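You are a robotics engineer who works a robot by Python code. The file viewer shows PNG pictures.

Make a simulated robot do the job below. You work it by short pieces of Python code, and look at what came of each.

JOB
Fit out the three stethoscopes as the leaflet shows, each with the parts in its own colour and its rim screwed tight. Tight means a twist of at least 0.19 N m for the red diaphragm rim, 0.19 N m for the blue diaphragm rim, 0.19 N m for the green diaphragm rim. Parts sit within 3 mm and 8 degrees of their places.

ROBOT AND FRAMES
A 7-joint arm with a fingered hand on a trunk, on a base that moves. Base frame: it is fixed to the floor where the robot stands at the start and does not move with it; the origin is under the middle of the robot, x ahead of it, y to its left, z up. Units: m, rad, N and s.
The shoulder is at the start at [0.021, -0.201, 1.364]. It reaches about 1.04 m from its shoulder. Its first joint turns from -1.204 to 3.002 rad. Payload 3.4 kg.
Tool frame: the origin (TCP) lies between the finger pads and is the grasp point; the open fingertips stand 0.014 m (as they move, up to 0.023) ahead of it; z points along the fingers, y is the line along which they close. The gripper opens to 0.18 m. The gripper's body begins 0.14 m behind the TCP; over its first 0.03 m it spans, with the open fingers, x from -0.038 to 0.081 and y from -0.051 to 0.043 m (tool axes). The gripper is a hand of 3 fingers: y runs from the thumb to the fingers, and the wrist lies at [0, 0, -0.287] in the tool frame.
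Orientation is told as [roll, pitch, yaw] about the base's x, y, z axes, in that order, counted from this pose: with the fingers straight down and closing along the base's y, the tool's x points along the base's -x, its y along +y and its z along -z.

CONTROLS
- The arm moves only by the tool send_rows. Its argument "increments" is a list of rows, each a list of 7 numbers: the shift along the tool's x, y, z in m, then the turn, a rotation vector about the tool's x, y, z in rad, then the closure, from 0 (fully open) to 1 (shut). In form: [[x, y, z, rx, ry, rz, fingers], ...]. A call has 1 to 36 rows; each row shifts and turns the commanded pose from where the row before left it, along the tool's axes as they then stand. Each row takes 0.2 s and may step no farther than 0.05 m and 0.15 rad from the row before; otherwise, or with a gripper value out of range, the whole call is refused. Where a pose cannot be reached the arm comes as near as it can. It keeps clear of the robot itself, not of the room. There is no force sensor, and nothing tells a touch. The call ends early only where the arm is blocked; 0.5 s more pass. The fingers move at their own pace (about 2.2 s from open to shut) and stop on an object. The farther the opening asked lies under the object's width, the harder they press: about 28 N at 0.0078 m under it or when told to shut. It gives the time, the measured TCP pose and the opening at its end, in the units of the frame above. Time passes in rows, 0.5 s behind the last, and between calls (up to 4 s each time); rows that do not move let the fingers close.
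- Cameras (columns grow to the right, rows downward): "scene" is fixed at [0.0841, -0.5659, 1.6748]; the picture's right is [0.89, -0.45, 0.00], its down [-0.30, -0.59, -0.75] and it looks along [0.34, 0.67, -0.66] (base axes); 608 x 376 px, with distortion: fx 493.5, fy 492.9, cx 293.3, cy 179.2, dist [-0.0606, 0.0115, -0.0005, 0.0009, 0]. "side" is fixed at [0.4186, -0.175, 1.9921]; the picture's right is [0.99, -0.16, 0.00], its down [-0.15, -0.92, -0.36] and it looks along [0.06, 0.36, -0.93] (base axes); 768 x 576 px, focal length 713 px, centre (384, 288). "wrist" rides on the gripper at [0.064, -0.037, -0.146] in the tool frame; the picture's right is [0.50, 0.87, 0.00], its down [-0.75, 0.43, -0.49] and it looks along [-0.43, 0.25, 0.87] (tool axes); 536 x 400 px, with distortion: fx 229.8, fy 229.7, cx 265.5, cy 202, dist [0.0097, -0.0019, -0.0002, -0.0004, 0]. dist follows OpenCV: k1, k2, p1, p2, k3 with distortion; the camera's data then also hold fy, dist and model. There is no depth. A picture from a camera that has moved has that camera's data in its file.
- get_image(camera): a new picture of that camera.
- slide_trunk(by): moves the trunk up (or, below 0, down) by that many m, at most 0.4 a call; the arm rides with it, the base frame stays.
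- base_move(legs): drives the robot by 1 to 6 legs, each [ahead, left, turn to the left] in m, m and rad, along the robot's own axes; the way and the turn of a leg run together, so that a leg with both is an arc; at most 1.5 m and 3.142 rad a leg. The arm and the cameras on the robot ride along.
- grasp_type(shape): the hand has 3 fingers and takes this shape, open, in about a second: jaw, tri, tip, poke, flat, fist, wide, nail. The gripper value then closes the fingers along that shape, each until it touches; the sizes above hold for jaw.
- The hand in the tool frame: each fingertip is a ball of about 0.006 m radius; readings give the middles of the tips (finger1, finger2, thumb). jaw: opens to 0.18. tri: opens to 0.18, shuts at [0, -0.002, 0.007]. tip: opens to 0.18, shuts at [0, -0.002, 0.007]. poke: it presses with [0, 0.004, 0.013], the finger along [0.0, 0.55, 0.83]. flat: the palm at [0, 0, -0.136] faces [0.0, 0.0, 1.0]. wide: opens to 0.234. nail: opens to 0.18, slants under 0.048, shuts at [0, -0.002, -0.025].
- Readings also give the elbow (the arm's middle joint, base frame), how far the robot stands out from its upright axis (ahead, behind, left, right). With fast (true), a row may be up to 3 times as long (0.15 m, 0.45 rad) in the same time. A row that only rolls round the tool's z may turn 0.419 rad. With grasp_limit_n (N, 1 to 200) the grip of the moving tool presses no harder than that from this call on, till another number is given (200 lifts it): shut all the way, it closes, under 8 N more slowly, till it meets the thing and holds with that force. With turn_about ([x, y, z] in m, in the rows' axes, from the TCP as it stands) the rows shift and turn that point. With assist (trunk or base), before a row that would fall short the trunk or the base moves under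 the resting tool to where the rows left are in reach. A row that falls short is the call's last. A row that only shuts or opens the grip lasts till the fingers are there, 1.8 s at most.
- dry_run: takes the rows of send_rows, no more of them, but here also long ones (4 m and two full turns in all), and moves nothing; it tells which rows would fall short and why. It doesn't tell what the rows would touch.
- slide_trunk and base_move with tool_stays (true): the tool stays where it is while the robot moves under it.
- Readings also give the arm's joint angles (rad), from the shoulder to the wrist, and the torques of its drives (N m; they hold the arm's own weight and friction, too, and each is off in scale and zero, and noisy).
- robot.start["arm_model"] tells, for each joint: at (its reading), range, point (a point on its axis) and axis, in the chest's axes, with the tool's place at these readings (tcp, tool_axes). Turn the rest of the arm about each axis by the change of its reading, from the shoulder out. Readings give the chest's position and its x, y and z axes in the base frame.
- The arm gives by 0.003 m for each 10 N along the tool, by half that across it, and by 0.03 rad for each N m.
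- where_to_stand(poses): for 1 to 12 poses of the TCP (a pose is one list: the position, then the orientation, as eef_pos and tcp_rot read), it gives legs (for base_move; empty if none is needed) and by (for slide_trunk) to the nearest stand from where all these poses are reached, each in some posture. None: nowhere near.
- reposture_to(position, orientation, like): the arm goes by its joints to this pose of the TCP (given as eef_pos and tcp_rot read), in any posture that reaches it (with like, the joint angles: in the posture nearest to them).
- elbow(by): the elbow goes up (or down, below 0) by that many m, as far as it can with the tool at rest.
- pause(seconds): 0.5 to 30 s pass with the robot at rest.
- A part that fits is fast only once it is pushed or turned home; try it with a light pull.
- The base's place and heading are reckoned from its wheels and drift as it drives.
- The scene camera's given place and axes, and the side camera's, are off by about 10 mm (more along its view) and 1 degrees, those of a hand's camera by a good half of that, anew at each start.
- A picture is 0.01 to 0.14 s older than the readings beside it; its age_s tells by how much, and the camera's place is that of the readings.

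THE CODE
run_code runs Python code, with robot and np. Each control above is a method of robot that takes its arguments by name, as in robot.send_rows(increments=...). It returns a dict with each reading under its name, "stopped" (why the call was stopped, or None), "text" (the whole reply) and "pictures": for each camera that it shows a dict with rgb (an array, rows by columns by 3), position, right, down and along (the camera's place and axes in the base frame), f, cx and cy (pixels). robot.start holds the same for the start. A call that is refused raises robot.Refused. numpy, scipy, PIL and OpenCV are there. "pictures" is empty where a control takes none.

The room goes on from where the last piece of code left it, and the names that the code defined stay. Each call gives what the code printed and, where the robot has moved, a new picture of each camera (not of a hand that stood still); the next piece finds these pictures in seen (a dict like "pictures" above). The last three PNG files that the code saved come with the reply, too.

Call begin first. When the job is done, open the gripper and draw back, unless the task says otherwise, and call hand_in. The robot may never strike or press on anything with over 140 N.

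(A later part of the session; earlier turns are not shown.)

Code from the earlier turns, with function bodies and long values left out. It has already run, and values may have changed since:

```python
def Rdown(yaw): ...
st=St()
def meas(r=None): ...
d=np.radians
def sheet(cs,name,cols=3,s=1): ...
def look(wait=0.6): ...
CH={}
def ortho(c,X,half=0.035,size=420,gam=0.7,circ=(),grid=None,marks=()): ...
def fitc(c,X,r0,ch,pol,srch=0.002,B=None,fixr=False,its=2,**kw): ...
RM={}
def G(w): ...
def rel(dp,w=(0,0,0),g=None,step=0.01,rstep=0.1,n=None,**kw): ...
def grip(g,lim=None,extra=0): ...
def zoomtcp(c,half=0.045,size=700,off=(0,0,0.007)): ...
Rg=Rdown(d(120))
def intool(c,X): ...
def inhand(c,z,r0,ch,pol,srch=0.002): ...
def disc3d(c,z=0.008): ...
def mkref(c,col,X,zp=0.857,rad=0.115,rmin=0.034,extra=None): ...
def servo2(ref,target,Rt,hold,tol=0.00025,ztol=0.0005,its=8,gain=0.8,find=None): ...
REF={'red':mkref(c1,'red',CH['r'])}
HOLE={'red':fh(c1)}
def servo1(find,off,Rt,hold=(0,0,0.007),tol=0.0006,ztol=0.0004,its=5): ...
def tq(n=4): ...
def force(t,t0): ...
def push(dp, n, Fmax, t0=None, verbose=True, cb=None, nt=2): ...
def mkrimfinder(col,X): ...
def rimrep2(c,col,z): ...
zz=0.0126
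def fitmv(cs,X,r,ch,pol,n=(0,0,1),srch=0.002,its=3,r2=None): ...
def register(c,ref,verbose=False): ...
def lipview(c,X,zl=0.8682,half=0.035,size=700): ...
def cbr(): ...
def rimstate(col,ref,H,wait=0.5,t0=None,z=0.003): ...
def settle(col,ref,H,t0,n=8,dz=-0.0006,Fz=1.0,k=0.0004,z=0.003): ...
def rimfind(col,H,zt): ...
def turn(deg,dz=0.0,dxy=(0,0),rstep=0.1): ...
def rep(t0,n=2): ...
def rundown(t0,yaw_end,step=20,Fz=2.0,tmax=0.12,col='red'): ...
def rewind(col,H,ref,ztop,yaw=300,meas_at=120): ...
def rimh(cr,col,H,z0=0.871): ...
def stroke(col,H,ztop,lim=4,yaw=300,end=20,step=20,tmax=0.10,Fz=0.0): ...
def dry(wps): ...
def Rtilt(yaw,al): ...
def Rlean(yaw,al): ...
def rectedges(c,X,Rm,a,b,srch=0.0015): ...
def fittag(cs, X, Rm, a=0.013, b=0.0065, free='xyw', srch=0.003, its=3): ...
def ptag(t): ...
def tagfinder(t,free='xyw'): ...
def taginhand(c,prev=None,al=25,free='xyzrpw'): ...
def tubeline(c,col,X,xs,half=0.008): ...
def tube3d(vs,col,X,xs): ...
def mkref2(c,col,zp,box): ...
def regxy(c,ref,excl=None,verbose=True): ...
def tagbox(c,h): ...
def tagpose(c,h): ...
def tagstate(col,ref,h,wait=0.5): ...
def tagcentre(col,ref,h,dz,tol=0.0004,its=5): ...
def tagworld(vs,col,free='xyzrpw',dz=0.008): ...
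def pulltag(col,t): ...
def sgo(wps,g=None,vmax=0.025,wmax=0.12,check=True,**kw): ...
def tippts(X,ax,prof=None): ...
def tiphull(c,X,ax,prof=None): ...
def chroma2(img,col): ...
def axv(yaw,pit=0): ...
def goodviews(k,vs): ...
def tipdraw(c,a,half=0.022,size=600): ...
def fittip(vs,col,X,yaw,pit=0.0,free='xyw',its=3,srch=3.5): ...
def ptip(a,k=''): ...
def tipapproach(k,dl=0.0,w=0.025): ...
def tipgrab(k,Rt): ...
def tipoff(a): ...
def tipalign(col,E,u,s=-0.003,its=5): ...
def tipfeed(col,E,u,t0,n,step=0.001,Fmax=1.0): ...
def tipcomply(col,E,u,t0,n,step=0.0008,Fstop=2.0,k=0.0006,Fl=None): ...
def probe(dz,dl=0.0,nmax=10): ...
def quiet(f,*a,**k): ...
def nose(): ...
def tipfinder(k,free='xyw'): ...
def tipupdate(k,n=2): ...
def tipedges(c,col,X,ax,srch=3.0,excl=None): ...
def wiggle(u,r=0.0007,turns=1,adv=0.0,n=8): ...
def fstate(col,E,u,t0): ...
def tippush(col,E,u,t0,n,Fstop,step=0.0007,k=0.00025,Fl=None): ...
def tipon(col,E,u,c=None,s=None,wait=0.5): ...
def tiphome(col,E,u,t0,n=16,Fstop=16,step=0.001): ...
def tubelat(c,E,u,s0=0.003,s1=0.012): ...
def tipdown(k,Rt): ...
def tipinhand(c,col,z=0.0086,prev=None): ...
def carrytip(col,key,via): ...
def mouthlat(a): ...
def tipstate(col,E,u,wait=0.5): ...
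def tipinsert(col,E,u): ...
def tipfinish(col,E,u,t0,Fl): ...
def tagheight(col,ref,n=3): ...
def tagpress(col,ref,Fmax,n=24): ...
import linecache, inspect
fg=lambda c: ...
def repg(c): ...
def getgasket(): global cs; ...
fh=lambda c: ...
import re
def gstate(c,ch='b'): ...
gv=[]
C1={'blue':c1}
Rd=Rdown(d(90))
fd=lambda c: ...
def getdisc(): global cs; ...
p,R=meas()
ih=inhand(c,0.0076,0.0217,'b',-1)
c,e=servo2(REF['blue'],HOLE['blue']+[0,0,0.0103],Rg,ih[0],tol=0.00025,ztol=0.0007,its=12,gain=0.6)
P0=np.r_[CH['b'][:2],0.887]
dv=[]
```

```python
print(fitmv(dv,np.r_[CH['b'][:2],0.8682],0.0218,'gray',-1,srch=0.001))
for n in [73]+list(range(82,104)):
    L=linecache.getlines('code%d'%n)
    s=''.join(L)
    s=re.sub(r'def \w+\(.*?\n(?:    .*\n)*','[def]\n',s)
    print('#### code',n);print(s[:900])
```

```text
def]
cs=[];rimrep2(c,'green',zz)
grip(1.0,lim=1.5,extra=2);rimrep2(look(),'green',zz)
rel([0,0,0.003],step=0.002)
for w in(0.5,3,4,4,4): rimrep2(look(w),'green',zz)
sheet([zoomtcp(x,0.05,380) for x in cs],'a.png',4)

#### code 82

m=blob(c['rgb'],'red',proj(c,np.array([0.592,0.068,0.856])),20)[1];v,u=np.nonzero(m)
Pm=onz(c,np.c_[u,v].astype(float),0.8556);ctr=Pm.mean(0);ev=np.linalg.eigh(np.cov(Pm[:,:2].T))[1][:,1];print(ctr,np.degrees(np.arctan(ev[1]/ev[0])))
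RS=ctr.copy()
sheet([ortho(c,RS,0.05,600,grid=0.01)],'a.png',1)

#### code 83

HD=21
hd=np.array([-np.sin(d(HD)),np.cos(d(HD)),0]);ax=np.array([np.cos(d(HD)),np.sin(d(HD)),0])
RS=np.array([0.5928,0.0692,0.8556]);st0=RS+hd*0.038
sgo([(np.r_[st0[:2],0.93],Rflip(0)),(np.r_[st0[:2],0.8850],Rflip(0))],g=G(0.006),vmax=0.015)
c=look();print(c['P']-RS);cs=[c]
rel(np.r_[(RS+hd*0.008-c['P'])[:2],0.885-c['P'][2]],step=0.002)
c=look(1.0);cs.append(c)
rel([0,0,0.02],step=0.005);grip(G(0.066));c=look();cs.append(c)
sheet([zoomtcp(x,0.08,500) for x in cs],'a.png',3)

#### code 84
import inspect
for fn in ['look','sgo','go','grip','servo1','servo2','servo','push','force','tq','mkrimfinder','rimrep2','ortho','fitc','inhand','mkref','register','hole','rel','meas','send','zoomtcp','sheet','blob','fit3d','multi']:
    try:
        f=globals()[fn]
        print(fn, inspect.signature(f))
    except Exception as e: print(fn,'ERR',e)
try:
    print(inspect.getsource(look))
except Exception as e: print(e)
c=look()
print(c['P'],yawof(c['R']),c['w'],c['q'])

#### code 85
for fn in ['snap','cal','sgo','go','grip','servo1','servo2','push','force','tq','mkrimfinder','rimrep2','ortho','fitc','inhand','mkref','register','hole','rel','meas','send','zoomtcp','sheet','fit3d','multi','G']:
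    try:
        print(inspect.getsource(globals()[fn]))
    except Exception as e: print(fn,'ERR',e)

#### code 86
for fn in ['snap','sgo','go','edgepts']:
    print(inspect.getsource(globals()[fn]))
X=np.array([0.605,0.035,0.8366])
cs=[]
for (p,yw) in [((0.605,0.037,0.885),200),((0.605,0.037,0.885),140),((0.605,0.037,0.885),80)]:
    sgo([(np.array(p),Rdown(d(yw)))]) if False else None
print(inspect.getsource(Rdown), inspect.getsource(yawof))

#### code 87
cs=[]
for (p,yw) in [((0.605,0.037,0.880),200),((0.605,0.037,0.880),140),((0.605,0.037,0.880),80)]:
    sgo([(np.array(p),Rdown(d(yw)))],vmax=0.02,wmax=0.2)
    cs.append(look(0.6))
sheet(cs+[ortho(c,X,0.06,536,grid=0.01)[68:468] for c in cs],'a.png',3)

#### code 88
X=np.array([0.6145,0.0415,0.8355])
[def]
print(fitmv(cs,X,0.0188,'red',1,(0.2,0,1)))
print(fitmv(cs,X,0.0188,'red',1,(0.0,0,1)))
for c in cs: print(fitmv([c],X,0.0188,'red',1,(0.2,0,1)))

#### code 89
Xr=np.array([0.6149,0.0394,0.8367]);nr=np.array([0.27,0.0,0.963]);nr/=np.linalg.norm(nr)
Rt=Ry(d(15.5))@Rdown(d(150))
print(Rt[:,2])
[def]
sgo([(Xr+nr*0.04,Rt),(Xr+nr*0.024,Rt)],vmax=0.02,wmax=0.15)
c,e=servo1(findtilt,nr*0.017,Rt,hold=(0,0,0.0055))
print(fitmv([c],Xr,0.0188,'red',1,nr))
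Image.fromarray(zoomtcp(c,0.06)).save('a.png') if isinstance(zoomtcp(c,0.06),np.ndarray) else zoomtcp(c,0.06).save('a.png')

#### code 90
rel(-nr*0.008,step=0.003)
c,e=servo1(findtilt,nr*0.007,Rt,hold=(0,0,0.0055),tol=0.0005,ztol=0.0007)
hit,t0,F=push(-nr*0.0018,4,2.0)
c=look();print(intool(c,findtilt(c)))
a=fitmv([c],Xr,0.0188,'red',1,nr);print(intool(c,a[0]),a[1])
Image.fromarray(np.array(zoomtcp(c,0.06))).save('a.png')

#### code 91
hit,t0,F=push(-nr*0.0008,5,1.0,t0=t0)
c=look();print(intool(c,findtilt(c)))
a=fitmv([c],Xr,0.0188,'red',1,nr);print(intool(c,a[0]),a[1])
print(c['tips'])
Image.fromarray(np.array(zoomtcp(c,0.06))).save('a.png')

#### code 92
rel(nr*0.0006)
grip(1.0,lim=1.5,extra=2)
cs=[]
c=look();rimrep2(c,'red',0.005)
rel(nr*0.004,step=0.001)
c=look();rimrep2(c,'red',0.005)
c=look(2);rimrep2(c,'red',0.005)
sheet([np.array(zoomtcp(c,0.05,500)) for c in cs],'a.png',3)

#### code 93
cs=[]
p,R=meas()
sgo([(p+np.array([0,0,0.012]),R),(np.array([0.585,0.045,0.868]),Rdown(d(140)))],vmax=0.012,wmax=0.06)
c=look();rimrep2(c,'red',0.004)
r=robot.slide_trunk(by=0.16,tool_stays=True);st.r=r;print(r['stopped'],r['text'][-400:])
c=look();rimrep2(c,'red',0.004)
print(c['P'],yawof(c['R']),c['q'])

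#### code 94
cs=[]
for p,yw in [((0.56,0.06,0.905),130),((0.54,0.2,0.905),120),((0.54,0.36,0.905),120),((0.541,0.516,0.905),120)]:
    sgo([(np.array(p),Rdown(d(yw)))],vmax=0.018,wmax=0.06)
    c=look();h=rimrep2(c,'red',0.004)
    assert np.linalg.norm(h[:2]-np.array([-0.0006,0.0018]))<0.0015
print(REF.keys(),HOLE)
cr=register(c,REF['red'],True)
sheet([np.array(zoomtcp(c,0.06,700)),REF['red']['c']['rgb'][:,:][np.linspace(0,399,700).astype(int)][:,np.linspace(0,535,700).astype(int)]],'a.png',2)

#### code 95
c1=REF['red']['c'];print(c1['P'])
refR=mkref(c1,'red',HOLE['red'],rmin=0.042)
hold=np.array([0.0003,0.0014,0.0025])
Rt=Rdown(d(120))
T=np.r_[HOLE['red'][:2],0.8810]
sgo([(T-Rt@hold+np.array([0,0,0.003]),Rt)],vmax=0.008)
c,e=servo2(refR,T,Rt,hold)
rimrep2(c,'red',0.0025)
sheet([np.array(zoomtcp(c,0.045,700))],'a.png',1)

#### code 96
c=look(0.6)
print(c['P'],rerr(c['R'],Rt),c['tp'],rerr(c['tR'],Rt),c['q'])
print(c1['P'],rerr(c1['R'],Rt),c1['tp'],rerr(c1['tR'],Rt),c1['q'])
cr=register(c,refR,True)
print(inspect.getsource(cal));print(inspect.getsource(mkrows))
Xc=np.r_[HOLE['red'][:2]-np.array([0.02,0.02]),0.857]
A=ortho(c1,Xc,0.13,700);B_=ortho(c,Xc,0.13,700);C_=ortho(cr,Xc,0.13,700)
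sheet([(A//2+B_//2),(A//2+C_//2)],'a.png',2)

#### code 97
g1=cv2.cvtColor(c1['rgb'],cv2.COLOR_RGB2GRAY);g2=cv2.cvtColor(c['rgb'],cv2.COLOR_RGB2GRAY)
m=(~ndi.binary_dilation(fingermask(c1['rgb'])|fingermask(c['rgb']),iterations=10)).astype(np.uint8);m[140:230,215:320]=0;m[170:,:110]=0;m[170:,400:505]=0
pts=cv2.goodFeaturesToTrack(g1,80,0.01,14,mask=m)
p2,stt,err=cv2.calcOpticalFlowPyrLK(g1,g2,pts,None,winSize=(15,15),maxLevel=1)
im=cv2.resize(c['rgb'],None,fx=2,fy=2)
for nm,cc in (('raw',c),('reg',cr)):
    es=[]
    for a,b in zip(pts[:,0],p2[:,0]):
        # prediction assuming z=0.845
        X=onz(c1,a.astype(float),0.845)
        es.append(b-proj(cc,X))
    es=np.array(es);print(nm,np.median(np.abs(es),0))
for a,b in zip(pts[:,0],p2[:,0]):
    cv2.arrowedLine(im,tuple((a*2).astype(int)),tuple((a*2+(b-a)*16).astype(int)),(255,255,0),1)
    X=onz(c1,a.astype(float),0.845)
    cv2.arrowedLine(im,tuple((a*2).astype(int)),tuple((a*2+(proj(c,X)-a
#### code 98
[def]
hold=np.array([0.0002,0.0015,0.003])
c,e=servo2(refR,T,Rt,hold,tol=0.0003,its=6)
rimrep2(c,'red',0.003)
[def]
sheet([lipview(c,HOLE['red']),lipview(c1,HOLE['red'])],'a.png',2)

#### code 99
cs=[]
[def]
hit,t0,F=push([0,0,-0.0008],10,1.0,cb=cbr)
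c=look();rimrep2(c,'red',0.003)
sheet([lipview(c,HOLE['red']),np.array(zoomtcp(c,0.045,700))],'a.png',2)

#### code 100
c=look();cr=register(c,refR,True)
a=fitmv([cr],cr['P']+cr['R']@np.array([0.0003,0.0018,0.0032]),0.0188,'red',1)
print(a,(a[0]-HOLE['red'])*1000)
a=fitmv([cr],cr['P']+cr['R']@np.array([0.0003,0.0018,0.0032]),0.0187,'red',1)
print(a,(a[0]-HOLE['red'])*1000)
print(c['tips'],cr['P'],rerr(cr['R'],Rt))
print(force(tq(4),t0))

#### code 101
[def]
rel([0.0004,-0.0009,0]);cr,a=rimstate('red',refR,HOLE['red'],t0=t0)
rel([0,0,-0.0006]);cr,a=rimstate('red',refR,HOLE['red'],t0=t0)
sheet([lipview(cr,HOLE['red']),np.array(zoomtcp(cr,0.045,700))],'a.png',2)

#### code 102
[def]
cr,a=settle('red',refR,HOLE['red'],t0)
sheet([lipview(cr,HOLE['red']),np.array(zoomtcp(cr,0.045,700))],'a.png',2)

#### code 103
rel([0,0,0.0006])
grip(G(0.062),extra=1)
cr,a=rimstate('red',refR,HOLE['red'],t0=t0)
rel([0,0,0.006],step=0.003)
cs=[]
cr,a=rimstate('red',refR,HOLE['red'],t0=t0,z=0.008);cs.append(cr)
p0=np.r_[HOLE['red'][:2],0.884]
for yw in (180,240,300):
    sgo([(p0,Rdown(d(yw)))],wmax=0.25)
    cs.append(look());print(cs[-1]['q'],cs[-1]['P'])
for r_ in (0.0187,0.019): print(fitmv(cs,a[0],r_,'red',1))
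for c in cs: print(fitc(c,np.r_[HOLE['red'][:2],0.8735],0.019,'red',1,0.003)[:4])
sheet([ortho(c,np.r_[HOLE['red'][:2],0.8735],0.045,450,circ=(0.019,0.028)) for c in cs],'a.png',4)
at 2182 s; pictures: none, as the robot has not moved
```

```python
print(fitmv(dv,np.r_[CH['b'][:2],0.8682],0.0218,'gray',-1,srch=0.001))
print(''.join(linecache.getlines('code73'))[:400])
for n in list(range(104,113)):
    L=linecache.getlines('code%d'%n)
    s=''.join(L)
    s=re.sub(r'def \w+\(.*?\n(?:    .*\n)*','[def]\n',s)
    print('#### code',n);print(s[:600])
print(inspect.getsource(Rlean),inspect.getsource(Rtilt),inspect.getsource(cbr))
```

```text
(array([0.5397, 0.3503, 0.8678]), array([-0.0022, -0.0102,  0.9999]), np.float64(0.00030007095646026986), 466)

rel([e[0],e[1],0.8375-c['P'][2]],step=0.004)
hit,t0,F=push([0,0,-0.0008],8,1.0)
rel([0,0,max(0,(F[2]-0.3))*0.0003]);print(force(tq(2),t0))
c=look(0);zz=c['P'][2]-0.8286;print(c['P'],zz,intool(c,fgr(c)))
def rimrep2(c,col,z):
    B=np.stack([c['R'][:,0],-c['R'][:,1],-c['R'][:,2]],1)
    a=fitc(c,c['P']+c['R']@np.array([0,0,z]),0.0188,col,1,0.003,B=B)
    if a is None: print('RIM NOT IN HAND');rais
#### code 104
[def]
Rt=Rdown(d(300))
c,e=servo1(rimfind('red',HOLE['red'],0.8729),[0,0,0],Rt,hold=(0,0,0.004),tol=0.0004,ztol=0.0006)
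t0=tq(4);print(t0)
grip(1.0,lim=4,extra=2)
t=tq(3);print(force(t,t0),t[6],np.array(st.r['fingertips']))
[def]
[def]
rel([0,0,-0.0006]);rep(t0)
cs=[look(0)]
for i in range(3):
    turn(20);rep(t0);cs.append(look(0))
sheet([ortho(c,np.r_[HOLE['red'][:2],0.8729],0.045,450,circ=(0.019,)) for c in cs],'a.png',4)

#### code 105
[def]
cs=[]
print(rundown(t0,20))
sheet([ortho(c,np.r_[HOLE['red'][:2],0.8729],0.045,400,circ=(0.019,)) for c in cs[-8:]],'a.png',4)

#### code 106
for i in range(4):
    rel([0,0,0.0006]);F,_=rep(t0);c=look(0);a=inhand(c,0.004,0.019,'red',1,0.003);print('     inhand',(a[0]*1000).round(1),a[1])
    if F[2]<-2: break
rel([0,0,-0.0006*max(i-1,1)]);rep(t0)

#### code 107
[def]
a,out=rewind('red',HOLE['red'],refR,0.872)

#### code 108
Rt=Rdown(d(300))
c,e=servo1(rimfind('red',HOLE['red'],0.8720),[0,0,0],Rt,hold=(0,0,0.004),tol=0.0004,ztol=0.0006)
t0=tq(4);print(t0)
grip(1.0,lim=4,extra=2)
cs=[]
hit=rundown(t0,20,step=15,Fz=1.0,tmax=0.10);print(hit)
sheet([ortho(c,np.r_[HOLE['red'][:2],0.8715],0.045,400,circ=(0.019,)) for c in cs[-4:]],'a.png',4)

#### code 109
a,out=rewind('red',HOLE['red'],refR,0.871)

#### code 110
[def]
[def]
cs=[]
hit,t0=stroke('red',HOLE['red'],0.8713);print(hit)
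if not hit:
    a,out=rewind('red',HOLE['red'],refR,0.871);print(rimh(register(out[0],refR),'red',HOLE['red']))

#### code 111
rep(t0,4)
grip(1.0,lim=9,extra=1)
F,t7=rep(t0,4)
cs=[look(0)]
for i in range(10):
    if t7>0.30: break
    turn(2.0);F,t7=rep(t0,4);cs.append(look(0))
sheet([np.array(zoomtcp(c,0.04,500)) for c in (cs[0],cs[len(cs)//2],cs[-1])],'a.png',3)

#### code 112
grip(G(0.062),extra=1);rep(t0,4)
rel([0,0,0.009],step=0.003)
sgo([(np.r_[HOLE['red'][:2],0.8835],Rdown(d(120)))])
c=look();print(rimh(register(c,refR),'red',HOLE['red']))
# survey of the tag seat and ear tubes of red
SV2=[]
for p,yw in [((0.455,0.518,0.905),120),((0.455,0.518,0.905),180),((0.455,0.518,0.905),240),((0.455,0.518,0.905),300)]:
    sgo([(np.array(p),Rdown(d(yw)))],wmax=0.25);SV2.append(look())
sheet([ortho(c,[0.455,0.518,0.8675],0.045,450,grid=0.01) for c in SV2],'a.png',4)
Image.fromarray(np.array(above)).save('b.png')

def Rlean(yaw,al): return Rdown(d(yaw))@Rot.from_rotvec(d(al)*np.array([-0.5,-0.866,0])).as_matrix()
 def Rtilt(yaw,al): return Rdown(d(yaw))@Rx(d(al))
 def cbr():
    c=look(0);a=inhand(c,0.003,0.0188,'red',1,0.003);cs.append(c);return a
at 2182 s; pictures: none, as the robot has not moved
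```

```python
refB=mkref(C1['blue'],'blue',HOLE['blue'],rmin=0.042)
sgo([(np.r_[CH['b'][:2],0.93],Rdown(d(210))),([0.55,0.2,0.94],Rdown(d(120))),([0.66,0.05,0.94],Rdown(d(90)))],vmax=0.04,wmax=0.14)
st.r=robot.grasp_type(shape='poke');st.grip=0
c=look();print(c['tips'],c['w'],st.r['text'][-300:])
RK=Rtilt(90,22);print(RK[:,2],RK[:,1])
print(dry([([0.72,0.03,0.90],RK),([0.76,0.026,0.84],RK),([0.70,0.035,0.84],RK)]))
```

```text
[[ 0.0145  0.008  -0.0457]
 [-0.0145  0.0082 -0.0472]
 [-0.0001  0.0001  0.0072]] 0.0  0.15]
elbow: [0.3623, -0.1424, 1.2547]
trunk travel left (down, up): [-0.394, 0.149]
robot x, y, heading: [0.029, 0.287, 0.011]
stands out: [0.707, 0.284, 0.255, 0.512]
chest position: [0.0383, 0.2818, 1.286]
chest axes: [[0.9998, 0.0058, -0.0208], [-0.0057, 1.0, 0.0045], [0.0208, -0.0044, 0.9998]]
[ 0.3746 -0.     -0.9272] [-0.9272  0.     -0.3746]
every row is in reach
fingertips at the last pose, as now bent (base frame): [[0.674, 0.019, 0.881], [0.673, 0.047, 0.882], [0.701, 0.033, 0.834]]
at 2195 s; pictures: scene, wrist, side
```

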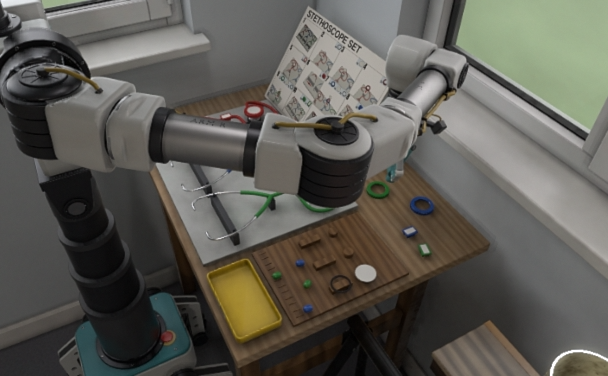

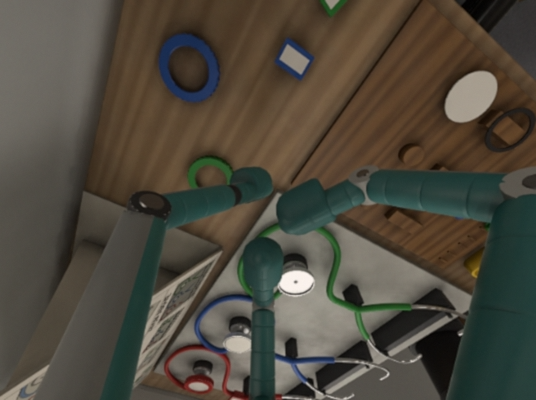

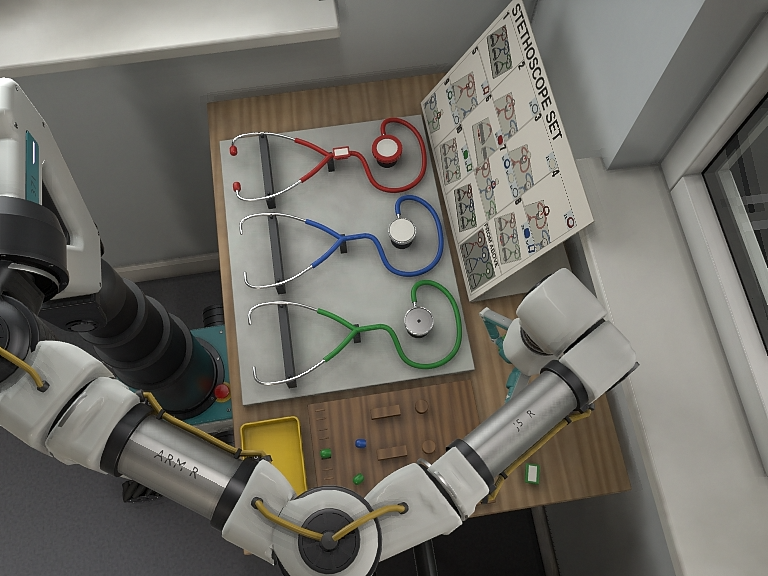

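```python
hk=np.array([0,0,0.007])
fbl=mkrimfinder('blue',RM['blue'])
c=look(0.5);a=fitc(c,RM['blue'],0.0188,'blue',1,0.003);print(a[:4])
T=RM['blue']+[-0.007,0,0]
sgo([(np.array([0.70,0.03,0.91]),RK),(T+[0,0,0.03]-RK@hk,RK)],vmax=0.02,wmax=0.1)
c=look();a=fitc(c,RM['blue'],0.0188,'blue',1,0.003);print(a[:4],c['P']+c['R']@c['tips'][2])
sheet([zoomtcp(c,0.07,600),ortho(c,RM['blue'],0.06,600,circ=(0.0188,),grid=0.01)],'a.png',2)
```

```text
(array([0.7589, 0.0267, 0.8286]), np.float64(0.01881846872744734), np.float64(9.678757147170598e-05), 120)
(array([0.7587, 0.0262, 0.8286]), np.float64(0.018848801654774174), np.float64(9.99283164438338e-05), 74) [0.7515 0.025  0.8593]
at 2199 s; pictures: scene, wrist, side, a.png
```

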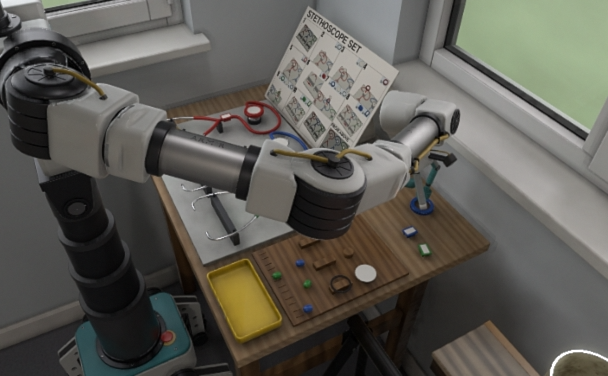

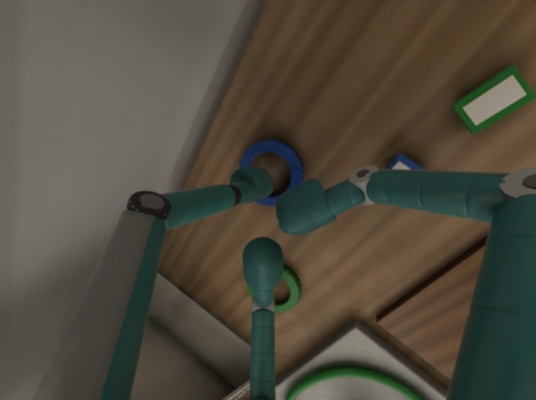

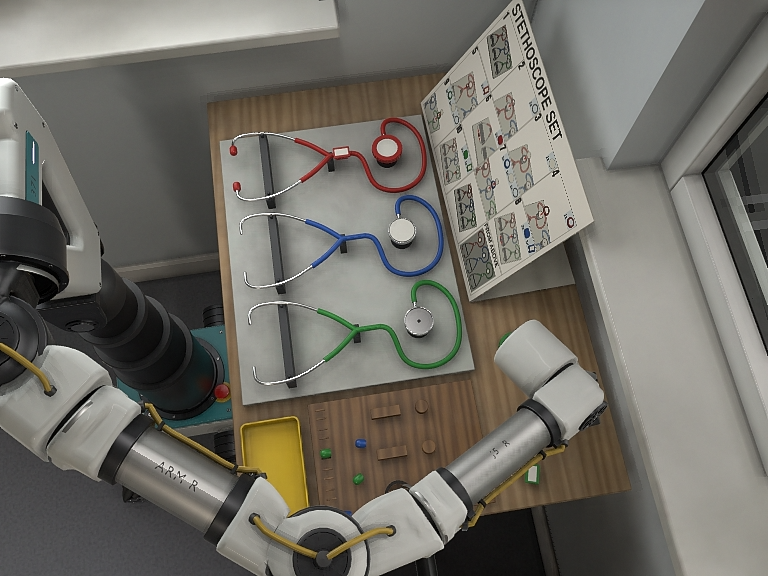

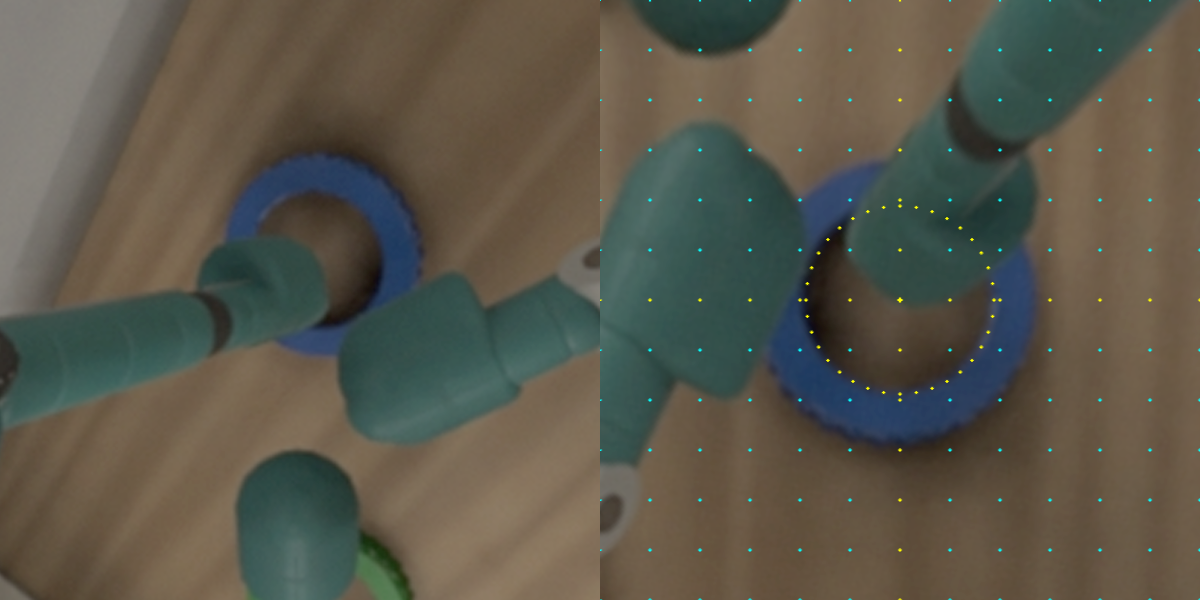

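```python
T=np.array([0.7517,0.0262,0.8286])
rel(T+[0,0,0.006]-(c['P']+c['R']@c['tips'][2]),step=0.004)
t0=tq(3);c=look(0);print(c['P']+c['R']@c['tips'][2])
rel(T+[0,0,0.0008]-(c['P']+c['R']@c['tips'][2]),step=0.002)
c=look();cs=[c];print(c['P']+c['R']@c['tips'][2],force(tq(2),t0))
E_=np.array([0.690,0.0434,0.8294])
for f_ in (0.25,1.0):
    rel(T+(E_-T)*f_+[0,0,0.0008*(1-f_)]-(c['P']+c['R']@c['tips'][2]),step=0.002)
    c=look();cs.append(c);print(c['P']+c['R']@c['tips'][2],force(tq(2),t0))
rel([0.004,-0.001,0],step=0.002);rel([0,0,0.04],step=0.005)
c=look();cs.append(c)
sheet([zoomtcp(x,0.07,440) for x in cs],'a.png',4)
```

```text
[0.7512 0.0265 0.8338]
[0.7529 0.0255 0.8308] [ 0.0703  0.1347 -0.1801]
[0.7347 0.0311 0.8289] [-0.1326 -0.0737  0.6796]
[0.6908 0.044  0.8303] [-0.4483 -0.407   2.3367]
at 2220 s; pictures: scene, wrist, side, a.png
```

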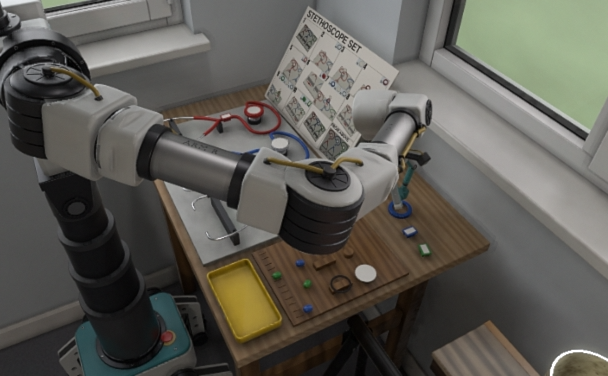

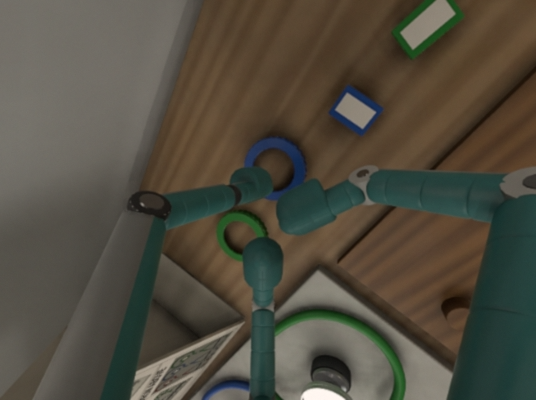

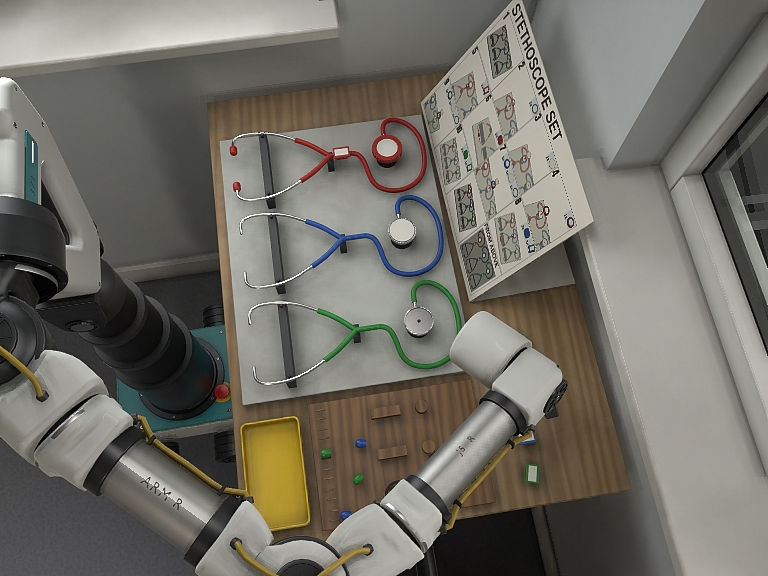

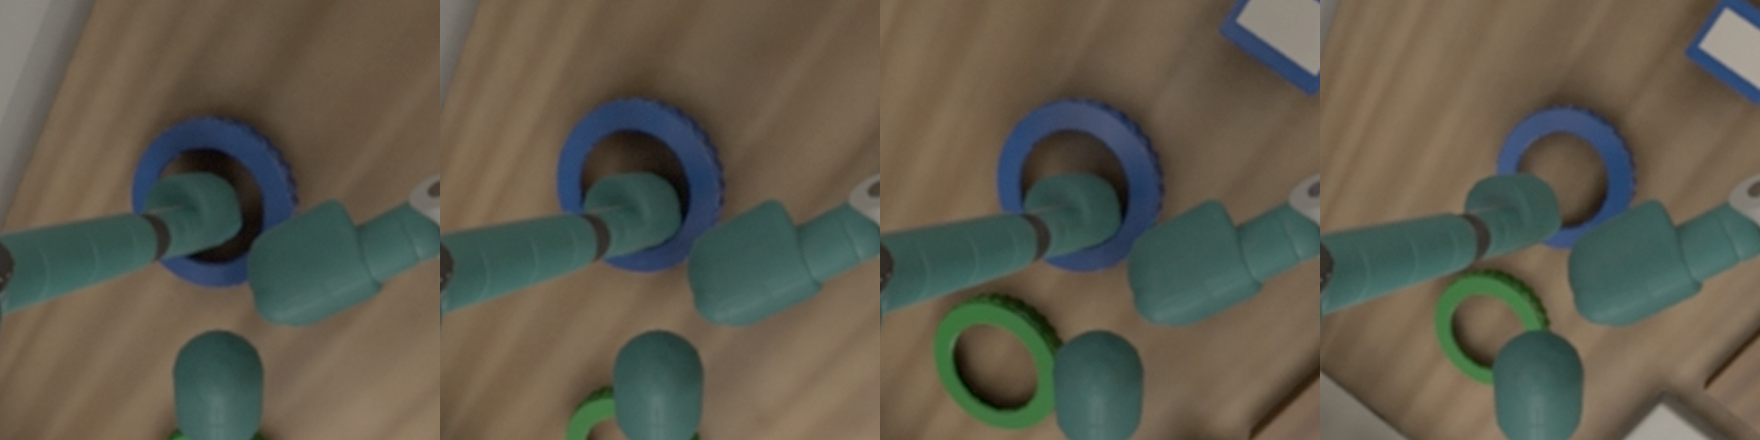

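```python
a=fitc(c,[0.703,0.040,0.8286],0.0188,'blue',1,0.004);print(a[:4]);RM['blue']=a[0]
Ra_=Rdown(d(30))
sgo([([0.65,0.04,0.93],Rdown(d(60)))],vmax=0.03,wmax=0.12)
st.r=robot.grasp_type(shape='tri');st.grip=0
grip(G(0.065),lim=5)
sgo([(RM['blue']+[0,0,0.07],Ra_),(RM['blue']+[0,0,0.032],Ra_)],vmax=0.02,wmax=0.13)
fbl=mkrimfinder('blue',RM['blue'])
c,e=servo1(fbl,[0,0,0.014],Ra_,its=3,ztol=0.001)
print(c['q'])
sheet([zoomtcp(c,0.07,600),ortho(c,RM['blue'],0.09,600,circ=(0.0188,0.062),grid=0.01)],'a.png',2)
```

```text
(array([0.7048, 0.0418, 0.8286]), np.float64(0.018871781742577858), np.float64(9.62994647983658e-05), 84)
servo err mm [-0.73  1.05 -9.3 ] rot [0.0033 0.0038 0.0006]
servo err mm [0.02 0.72 0.81] rot [0.004  0.0039 0.0005]
servo err mm [ 0.18 -0.06  0.13] rot [ 0.0027  0.0036 -0.0005]
[ 1.332  0.6   -1.477  0.934 -1.719  1.398  1.389]
at 2231 s; pictures: scene, wrist, side, a.png
```

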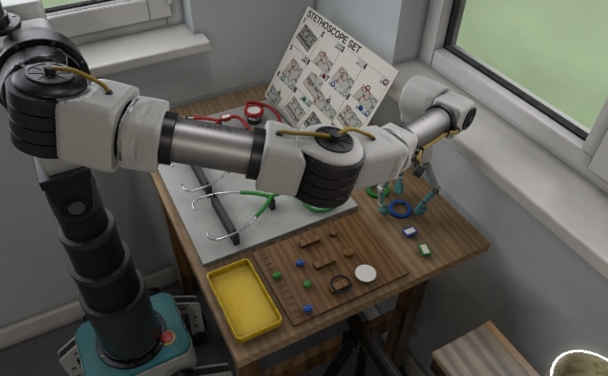

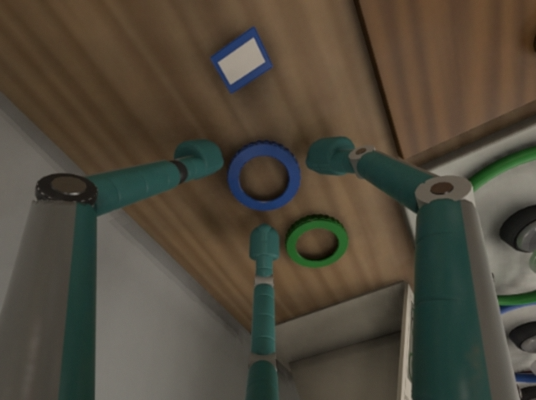

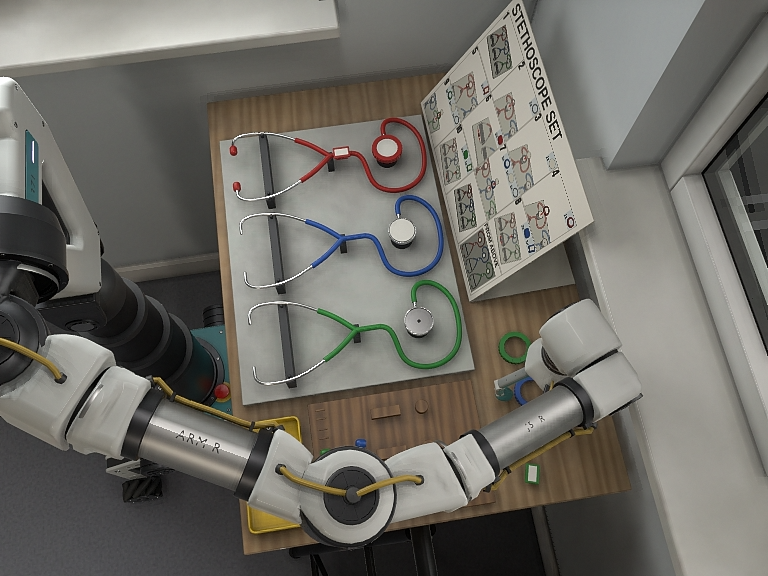

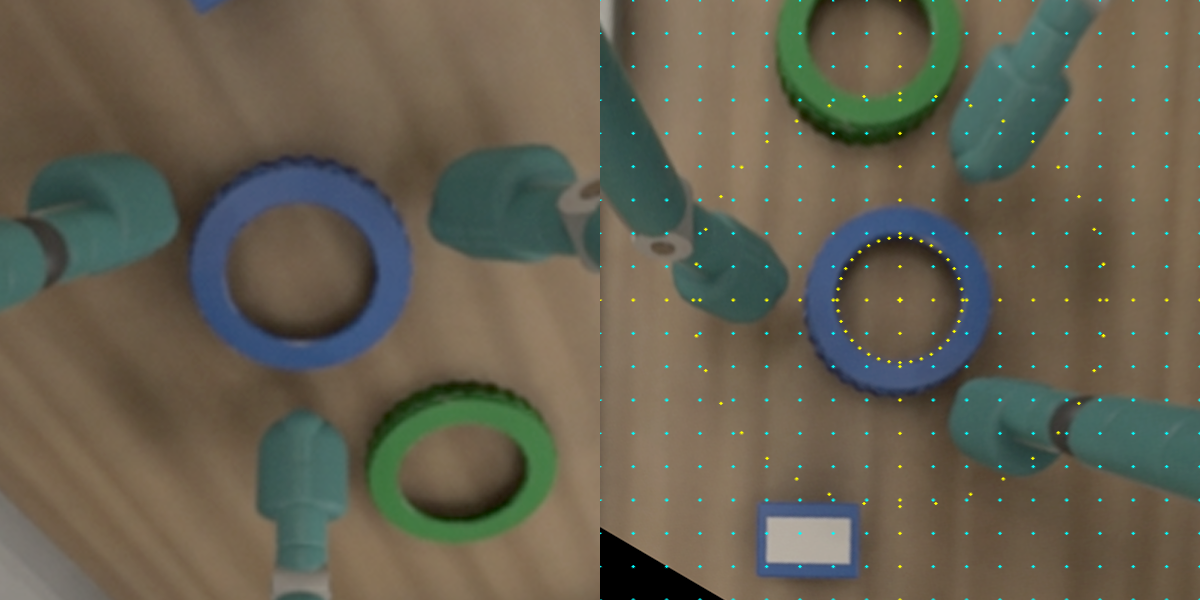

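```python
def getrim(col,fr):
    global cs,zz
    c=look(0.5);e=fr(c)-(c['P']+c['R']@np.array([0,0,0.007]))
    rel([e[0],e[1],0.8380-c['P'][2]],step=0.003)
    hit,t0,F=push([0,0,-0.0008],8,1.0)
    rel([0,0,max(0,(F[2]-0.3))*0.0003]);print(force(tq(2),t0))
    c=look(0);zz=c['P'][2]-0.8286;print(c['P'],zz,intool(c,fr(c)))
    cs=[];rimrep2(c,col,zz)
    grip(1.0,lim=1.5,extra=2);rimrep2(look(),col,zz)
    rel([0,0,0.003],step=0.002)
    for w in(0.5,3,4): rimrep2(look(w),col,zz)
    sheet([zoomtcp(x,0.05,350) for x in cs],'a.png',5)
getrim('blue',fbl)
```

```text
0 P [0.7029 0.0418 0.837 ] F [-0.1 -0.3  0.4] t7 0.14 
1 P [0.7054 0.0425 0.8373] F [-0.   0.1  0. ] t7 0.14 
2 P [0.7041 0.042  0.8364] F [-0.   0.1  0.3] t7 0.15 
3 P [0.7035 0.0426 0.8343] F [-0.  -0.   0.1] t7 0.15 
4 P [0.7035 0.0426 0.8343] F [-0.1 -0.2  0.2] t7 0.13 
5 P [0.7053 0.0428 0.8359] F [-0.1 -0.   0.3] t7 0.15 
6 P [0.7047 0.0429 0.8338] F [-0.3 -0.3  2.8] t7 0.15 
[0.1223 0.0646 2.5837]
[0.7052 0.0422 0.8341] 0.005482337468223686 [ 0.0012 -0.0002  0.0055]
2246.6 fixed z [ 0.0012 -0.0002  0.0055] 0.01882 3d [ 0.0013 -0.0003  0.0053] [-0.0025 -0.0012 -1.    ] w 0.0649 R [0.0388 0.0388 0.0388]
2248.4 fixed z [0.0008 0.0023 0.0055] 0.01889 3d [0.0014 0.002  0.0041] [-0.0279 -0.0009 -0.9996] w 0.0532 R [0.0342 0.0336 0.0309]
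2250.1 fixed z [0.0008 0.0023 0.0055] 0.0188 3d [0.0011 0.0021 0.0048] [-0.0264  0.0044 -0.9996] w 0.0532 R [0.0342 0.0336 0.0309]
2253.1 fixed z [0.0008 0.0024 0.0055] 0.01878 3d [0.0012 0.0021 0.0045] [-0.0368  0.0044 -0.9993] w 0.0532 R [0.0342 0.0336 0.0309]
2257.1 fixed z [0.0008 0.0023 0.0055] 0.0188 3d [0.0012 0.002  0.0045] [-0.0325  0.0099 -0.9994] w 0.0532 R [0.0342 0.0336 0.0309]
at 2257 s; pictures: scene, wrist, side, a.png
```

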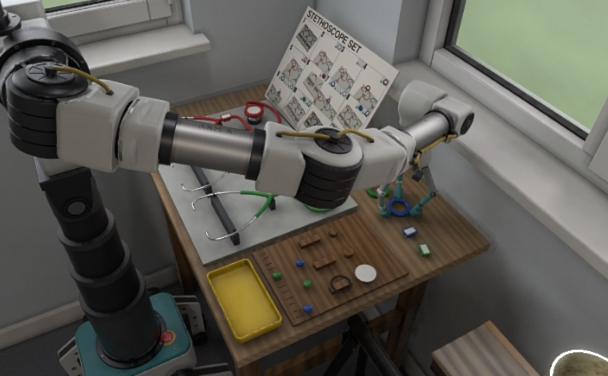

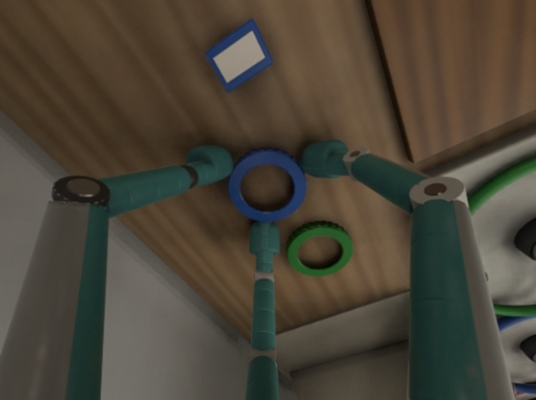

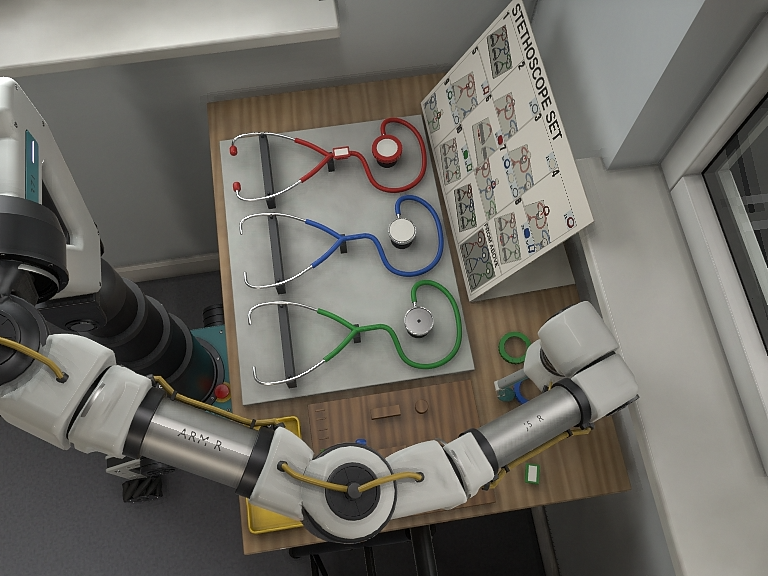

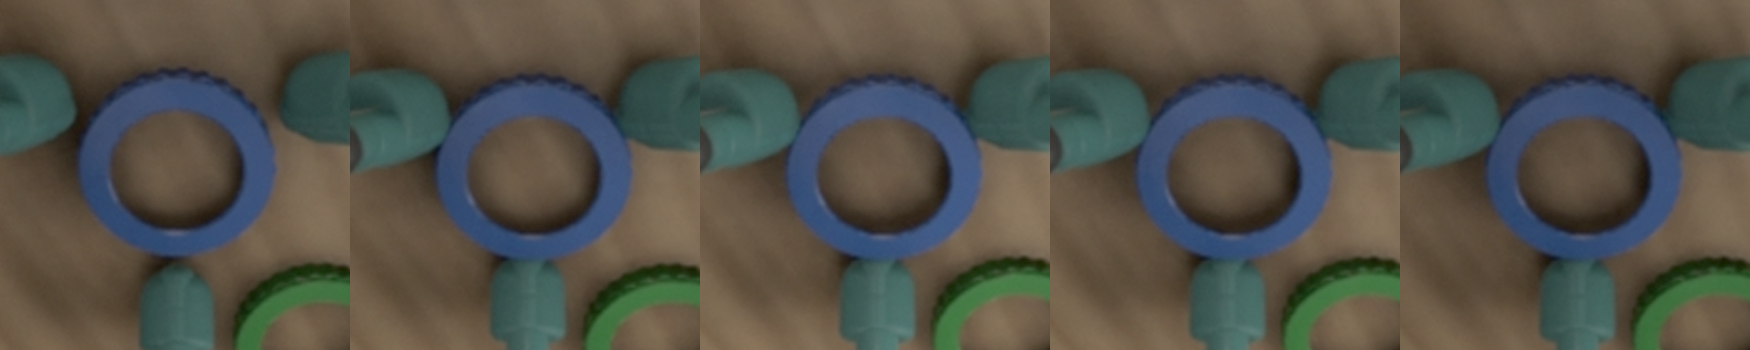

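```python
cs=[]
p,R=meas()
sgo([(np.r_[p[:2],0.853],R)],vmax=0.006)
h0=rimrep2(look(),'blue',0.0048)
sgo([(np.array([0.675,0.045,0.853]),Rdown(d(120)))],vmax=0.01,wmax=0.07)
h=rimrep2(look(),'blue',0.0048)
h=rimrep2(look(4),'blue',0.0048)
sheet([zoomtcp(x,0.05,500) for x in cs],'a.png',3)
```

```text
2258.8 fixed z [0.0011 0.0023 0.0048] 0.01878 3d [0.0014 0.0021 0.0041] [-0.0258  0.0035 -0.9997] w 0.0532 R [0.0342 0.0336 0.0309]
2266.6 fixed z [0.001  0.0023 0.0048] 0.01874 3d [0.0012 0.0021 0.0041] [-0.0225  0.02   -0.9995] w 0.0532 R [0.0342 0.0336 0.0309]
2270.6 fixed z [0.0009 0.0023 0.0048] 0.01874 3d [0.0011 0.0022 0.0044] [-0.0204  0.0146 -0.9997] w 0.0532 R [0.0342 0.0336 0.0309]
at 2271 s; pictures: scene, wrist, side, a.png
```

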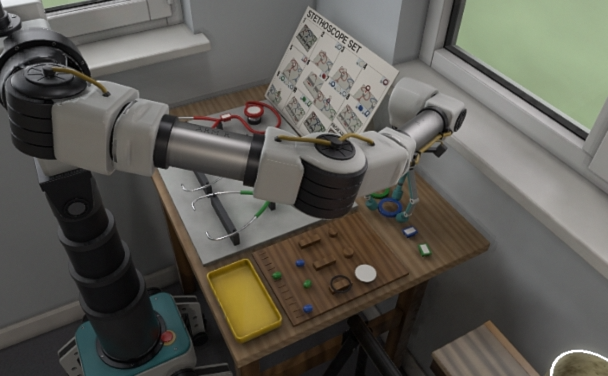

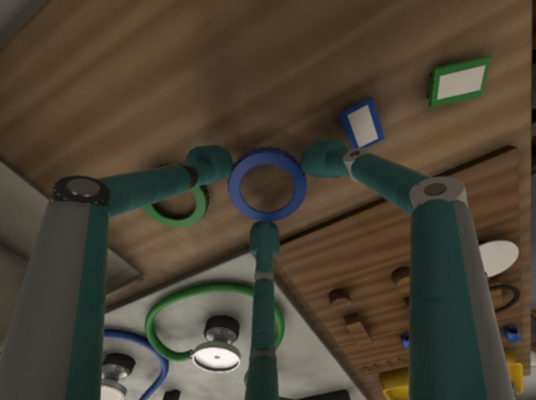

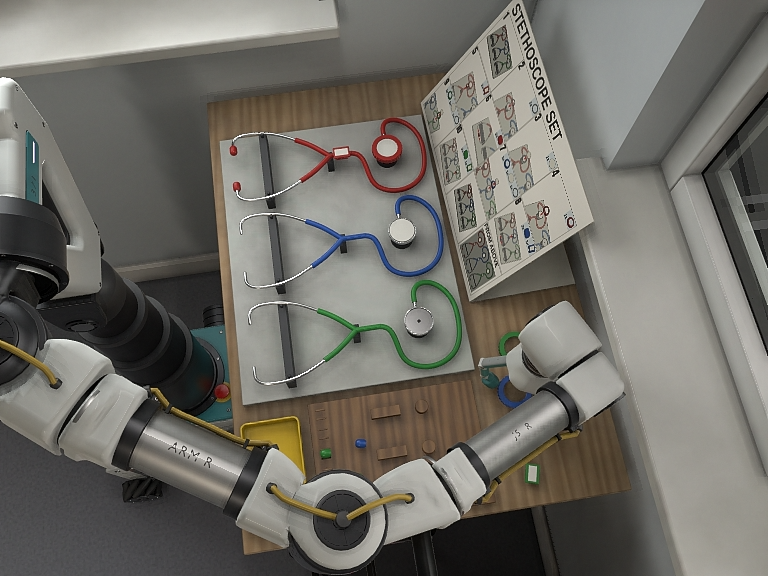

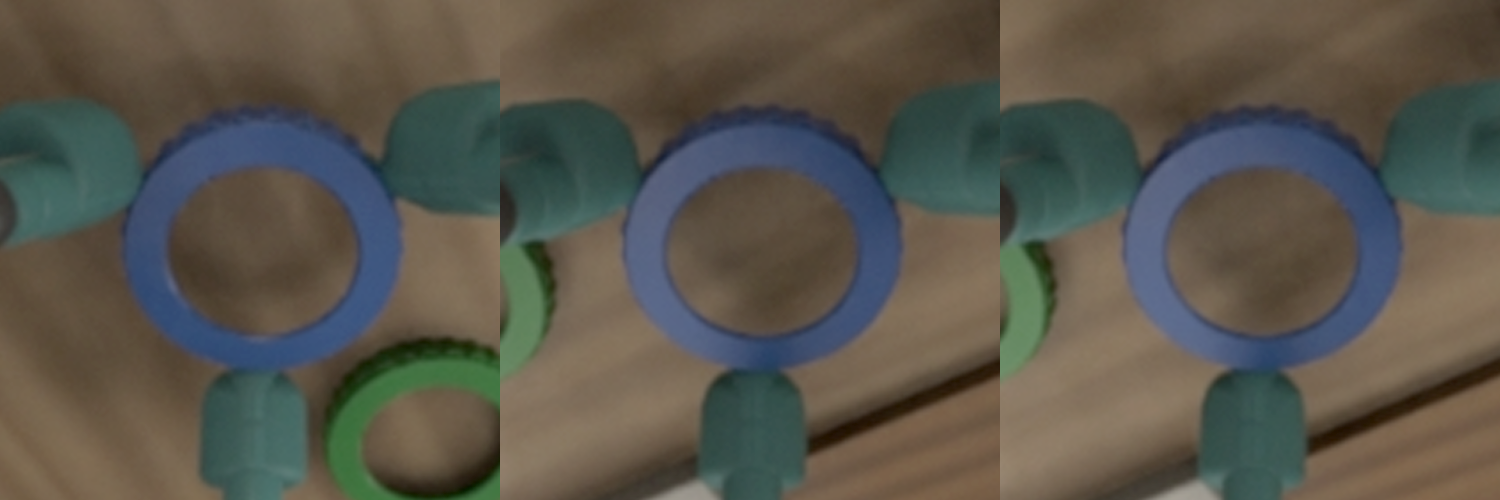

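```python
cs=[]
for p,yw in [((0.62,0.05,0.880),120),((0.555,0.09,0.90),120),((0.54,0.25,0.90),120),((0.539,0.349,0.90),120)]:
    sgo([(np.array(p),Rdown(d(yw)))],vmax=0.016,wmax=0.06)
    c=look();h=rimrep2(c,'blue',0.0045)
    assert np.linalg.norm(h[:2]-np.array([0.0011,0.0022]))<0.0012
hold=h.copy()
Rt=Rdown(d(120));T=np.r_[HOLE['blue'][:2],0.8810]
sgo([(T-Rt@hold+np.array([0,0,0.003]),Rt)],vmax=0.008)
c,e=servo2(refB,T,Rt,hold,tol=0.0003,ztol=0.0007,its=10,gain=0.6)
rimrep2(c,'blue',0.0045)
sheet([lipview(c,HOLE['blue']),np.array(zoomtcp(c,0.045,700))],'a.png',2)
```

```text
2273.2 fixed z [0.0014 0.0024 0.0045] 0.01881 3d [0.0016 0.0023 0.0041] [-0.0121  0.0011 -0.9999] w 0.0535 R [0.0357 0.0336 0.0309]
2276.0 fixed z [0.0011 0.0022 0.0045] 0.01895 3d [0.0016 0.0019 0.0034] [-0.0035 -0.0095 -0.9999] w 0.0525 R [0.0347 0.0336 0.031 ]
2280.1 fixed z [0.0012 0.0023 0.0045] 0.019 3d [0.0018 0.002  0.0033] [ 0.0006 -0.0087 -1.    ] w 0.0525 R [0.0347 0.0336 0.031 ]
2283.2 fixed z [0.0008 0.0023 0.0045] 0.01882 3d [0.0011 0.0021 0.0038] [-0.0044  0.0172 -0.9998] w 0.0528 R [0.0359 0.0346 0.0304]
 reg [-0.38 -0.86  0.11 -4.51  0.   -0.  ] 3773 0.24
servo err mm [ 0.12 -0.61 -3.78] rot [-0.0009  0.0011  0.0016]
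 reg [ 0.02  0.11 -0.94 -2.34 -0.    0.  ] 3800 0.24
servo err mm [-0.14 -0.35 -0.15] rot [-0.0001  0.0001  0.0008]
 reg [ 1.12 -0.66  1.49 -0.94 -0.    0.  ] 3807 0.19
servo err mm [0.16 0.57 0.55] rot [-0.0004  0.0012  0.    ]
 reg [-0.21 -0.42 -0.48 -3.83  0.01  0.  ] 3822 0.21
servo err mm [-0.39  0.15  0.65] rot [-0.001   0.0008  0.0009]
 reg [-0.22 -0.4  -0.48 -3.77  0.    0.  ] 3821 0.21
servo err mm [-0.38  0.18  0.65] rot [-0.001   0.0008  0.0009]
 reg [ 0.28 -0.47  0.8  -2.34 -0.    0.  ] 3798 0.19
servo err mm [ 0.28  0.21 -0.47] rot [-0.001   0.0012  0.0006]
 reg [ 0.28 -0.47  0.82 -3.28  0.    0.  ] 3798 0.2
servo err mm [ 0.3   0.19 -0.39] rot [-0.001   0.0011  0.0005]
 reg [ 0.25 -0.43  0.83 -3.26 -0.    0.  ] 3799 0.2
servo err mm [ 0.32  0.16 -0.4 ] rot [-0.001   0.0011  0.0005]
 reg [ 0.48 -1.02 -0.03 -2.89 -0.01  0.  ] 3797 0.22
servo err mm [-0.2  -0.26 -0.28] rot [-0.0012  0.0015  0.0013]
 reg [ 0.47 -1.02 -0.04 -2.8   0.01  0.  ] 3796 0.21
servo err mm [-0.19 -0.27 -0.27] rot [-0.0012  0.0015  0.0012]
2294.1 fixed z [0.0014 0.0023 0.0045] 0.01885 3d [0.0011 0.0024 0.0052] [ 0.0286 -0.0165 -0.9995] w 0.0541 R [0.0349 0.0333 0.0304]
at 2294 s; pictures: scene, wrist, side, a.png
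```

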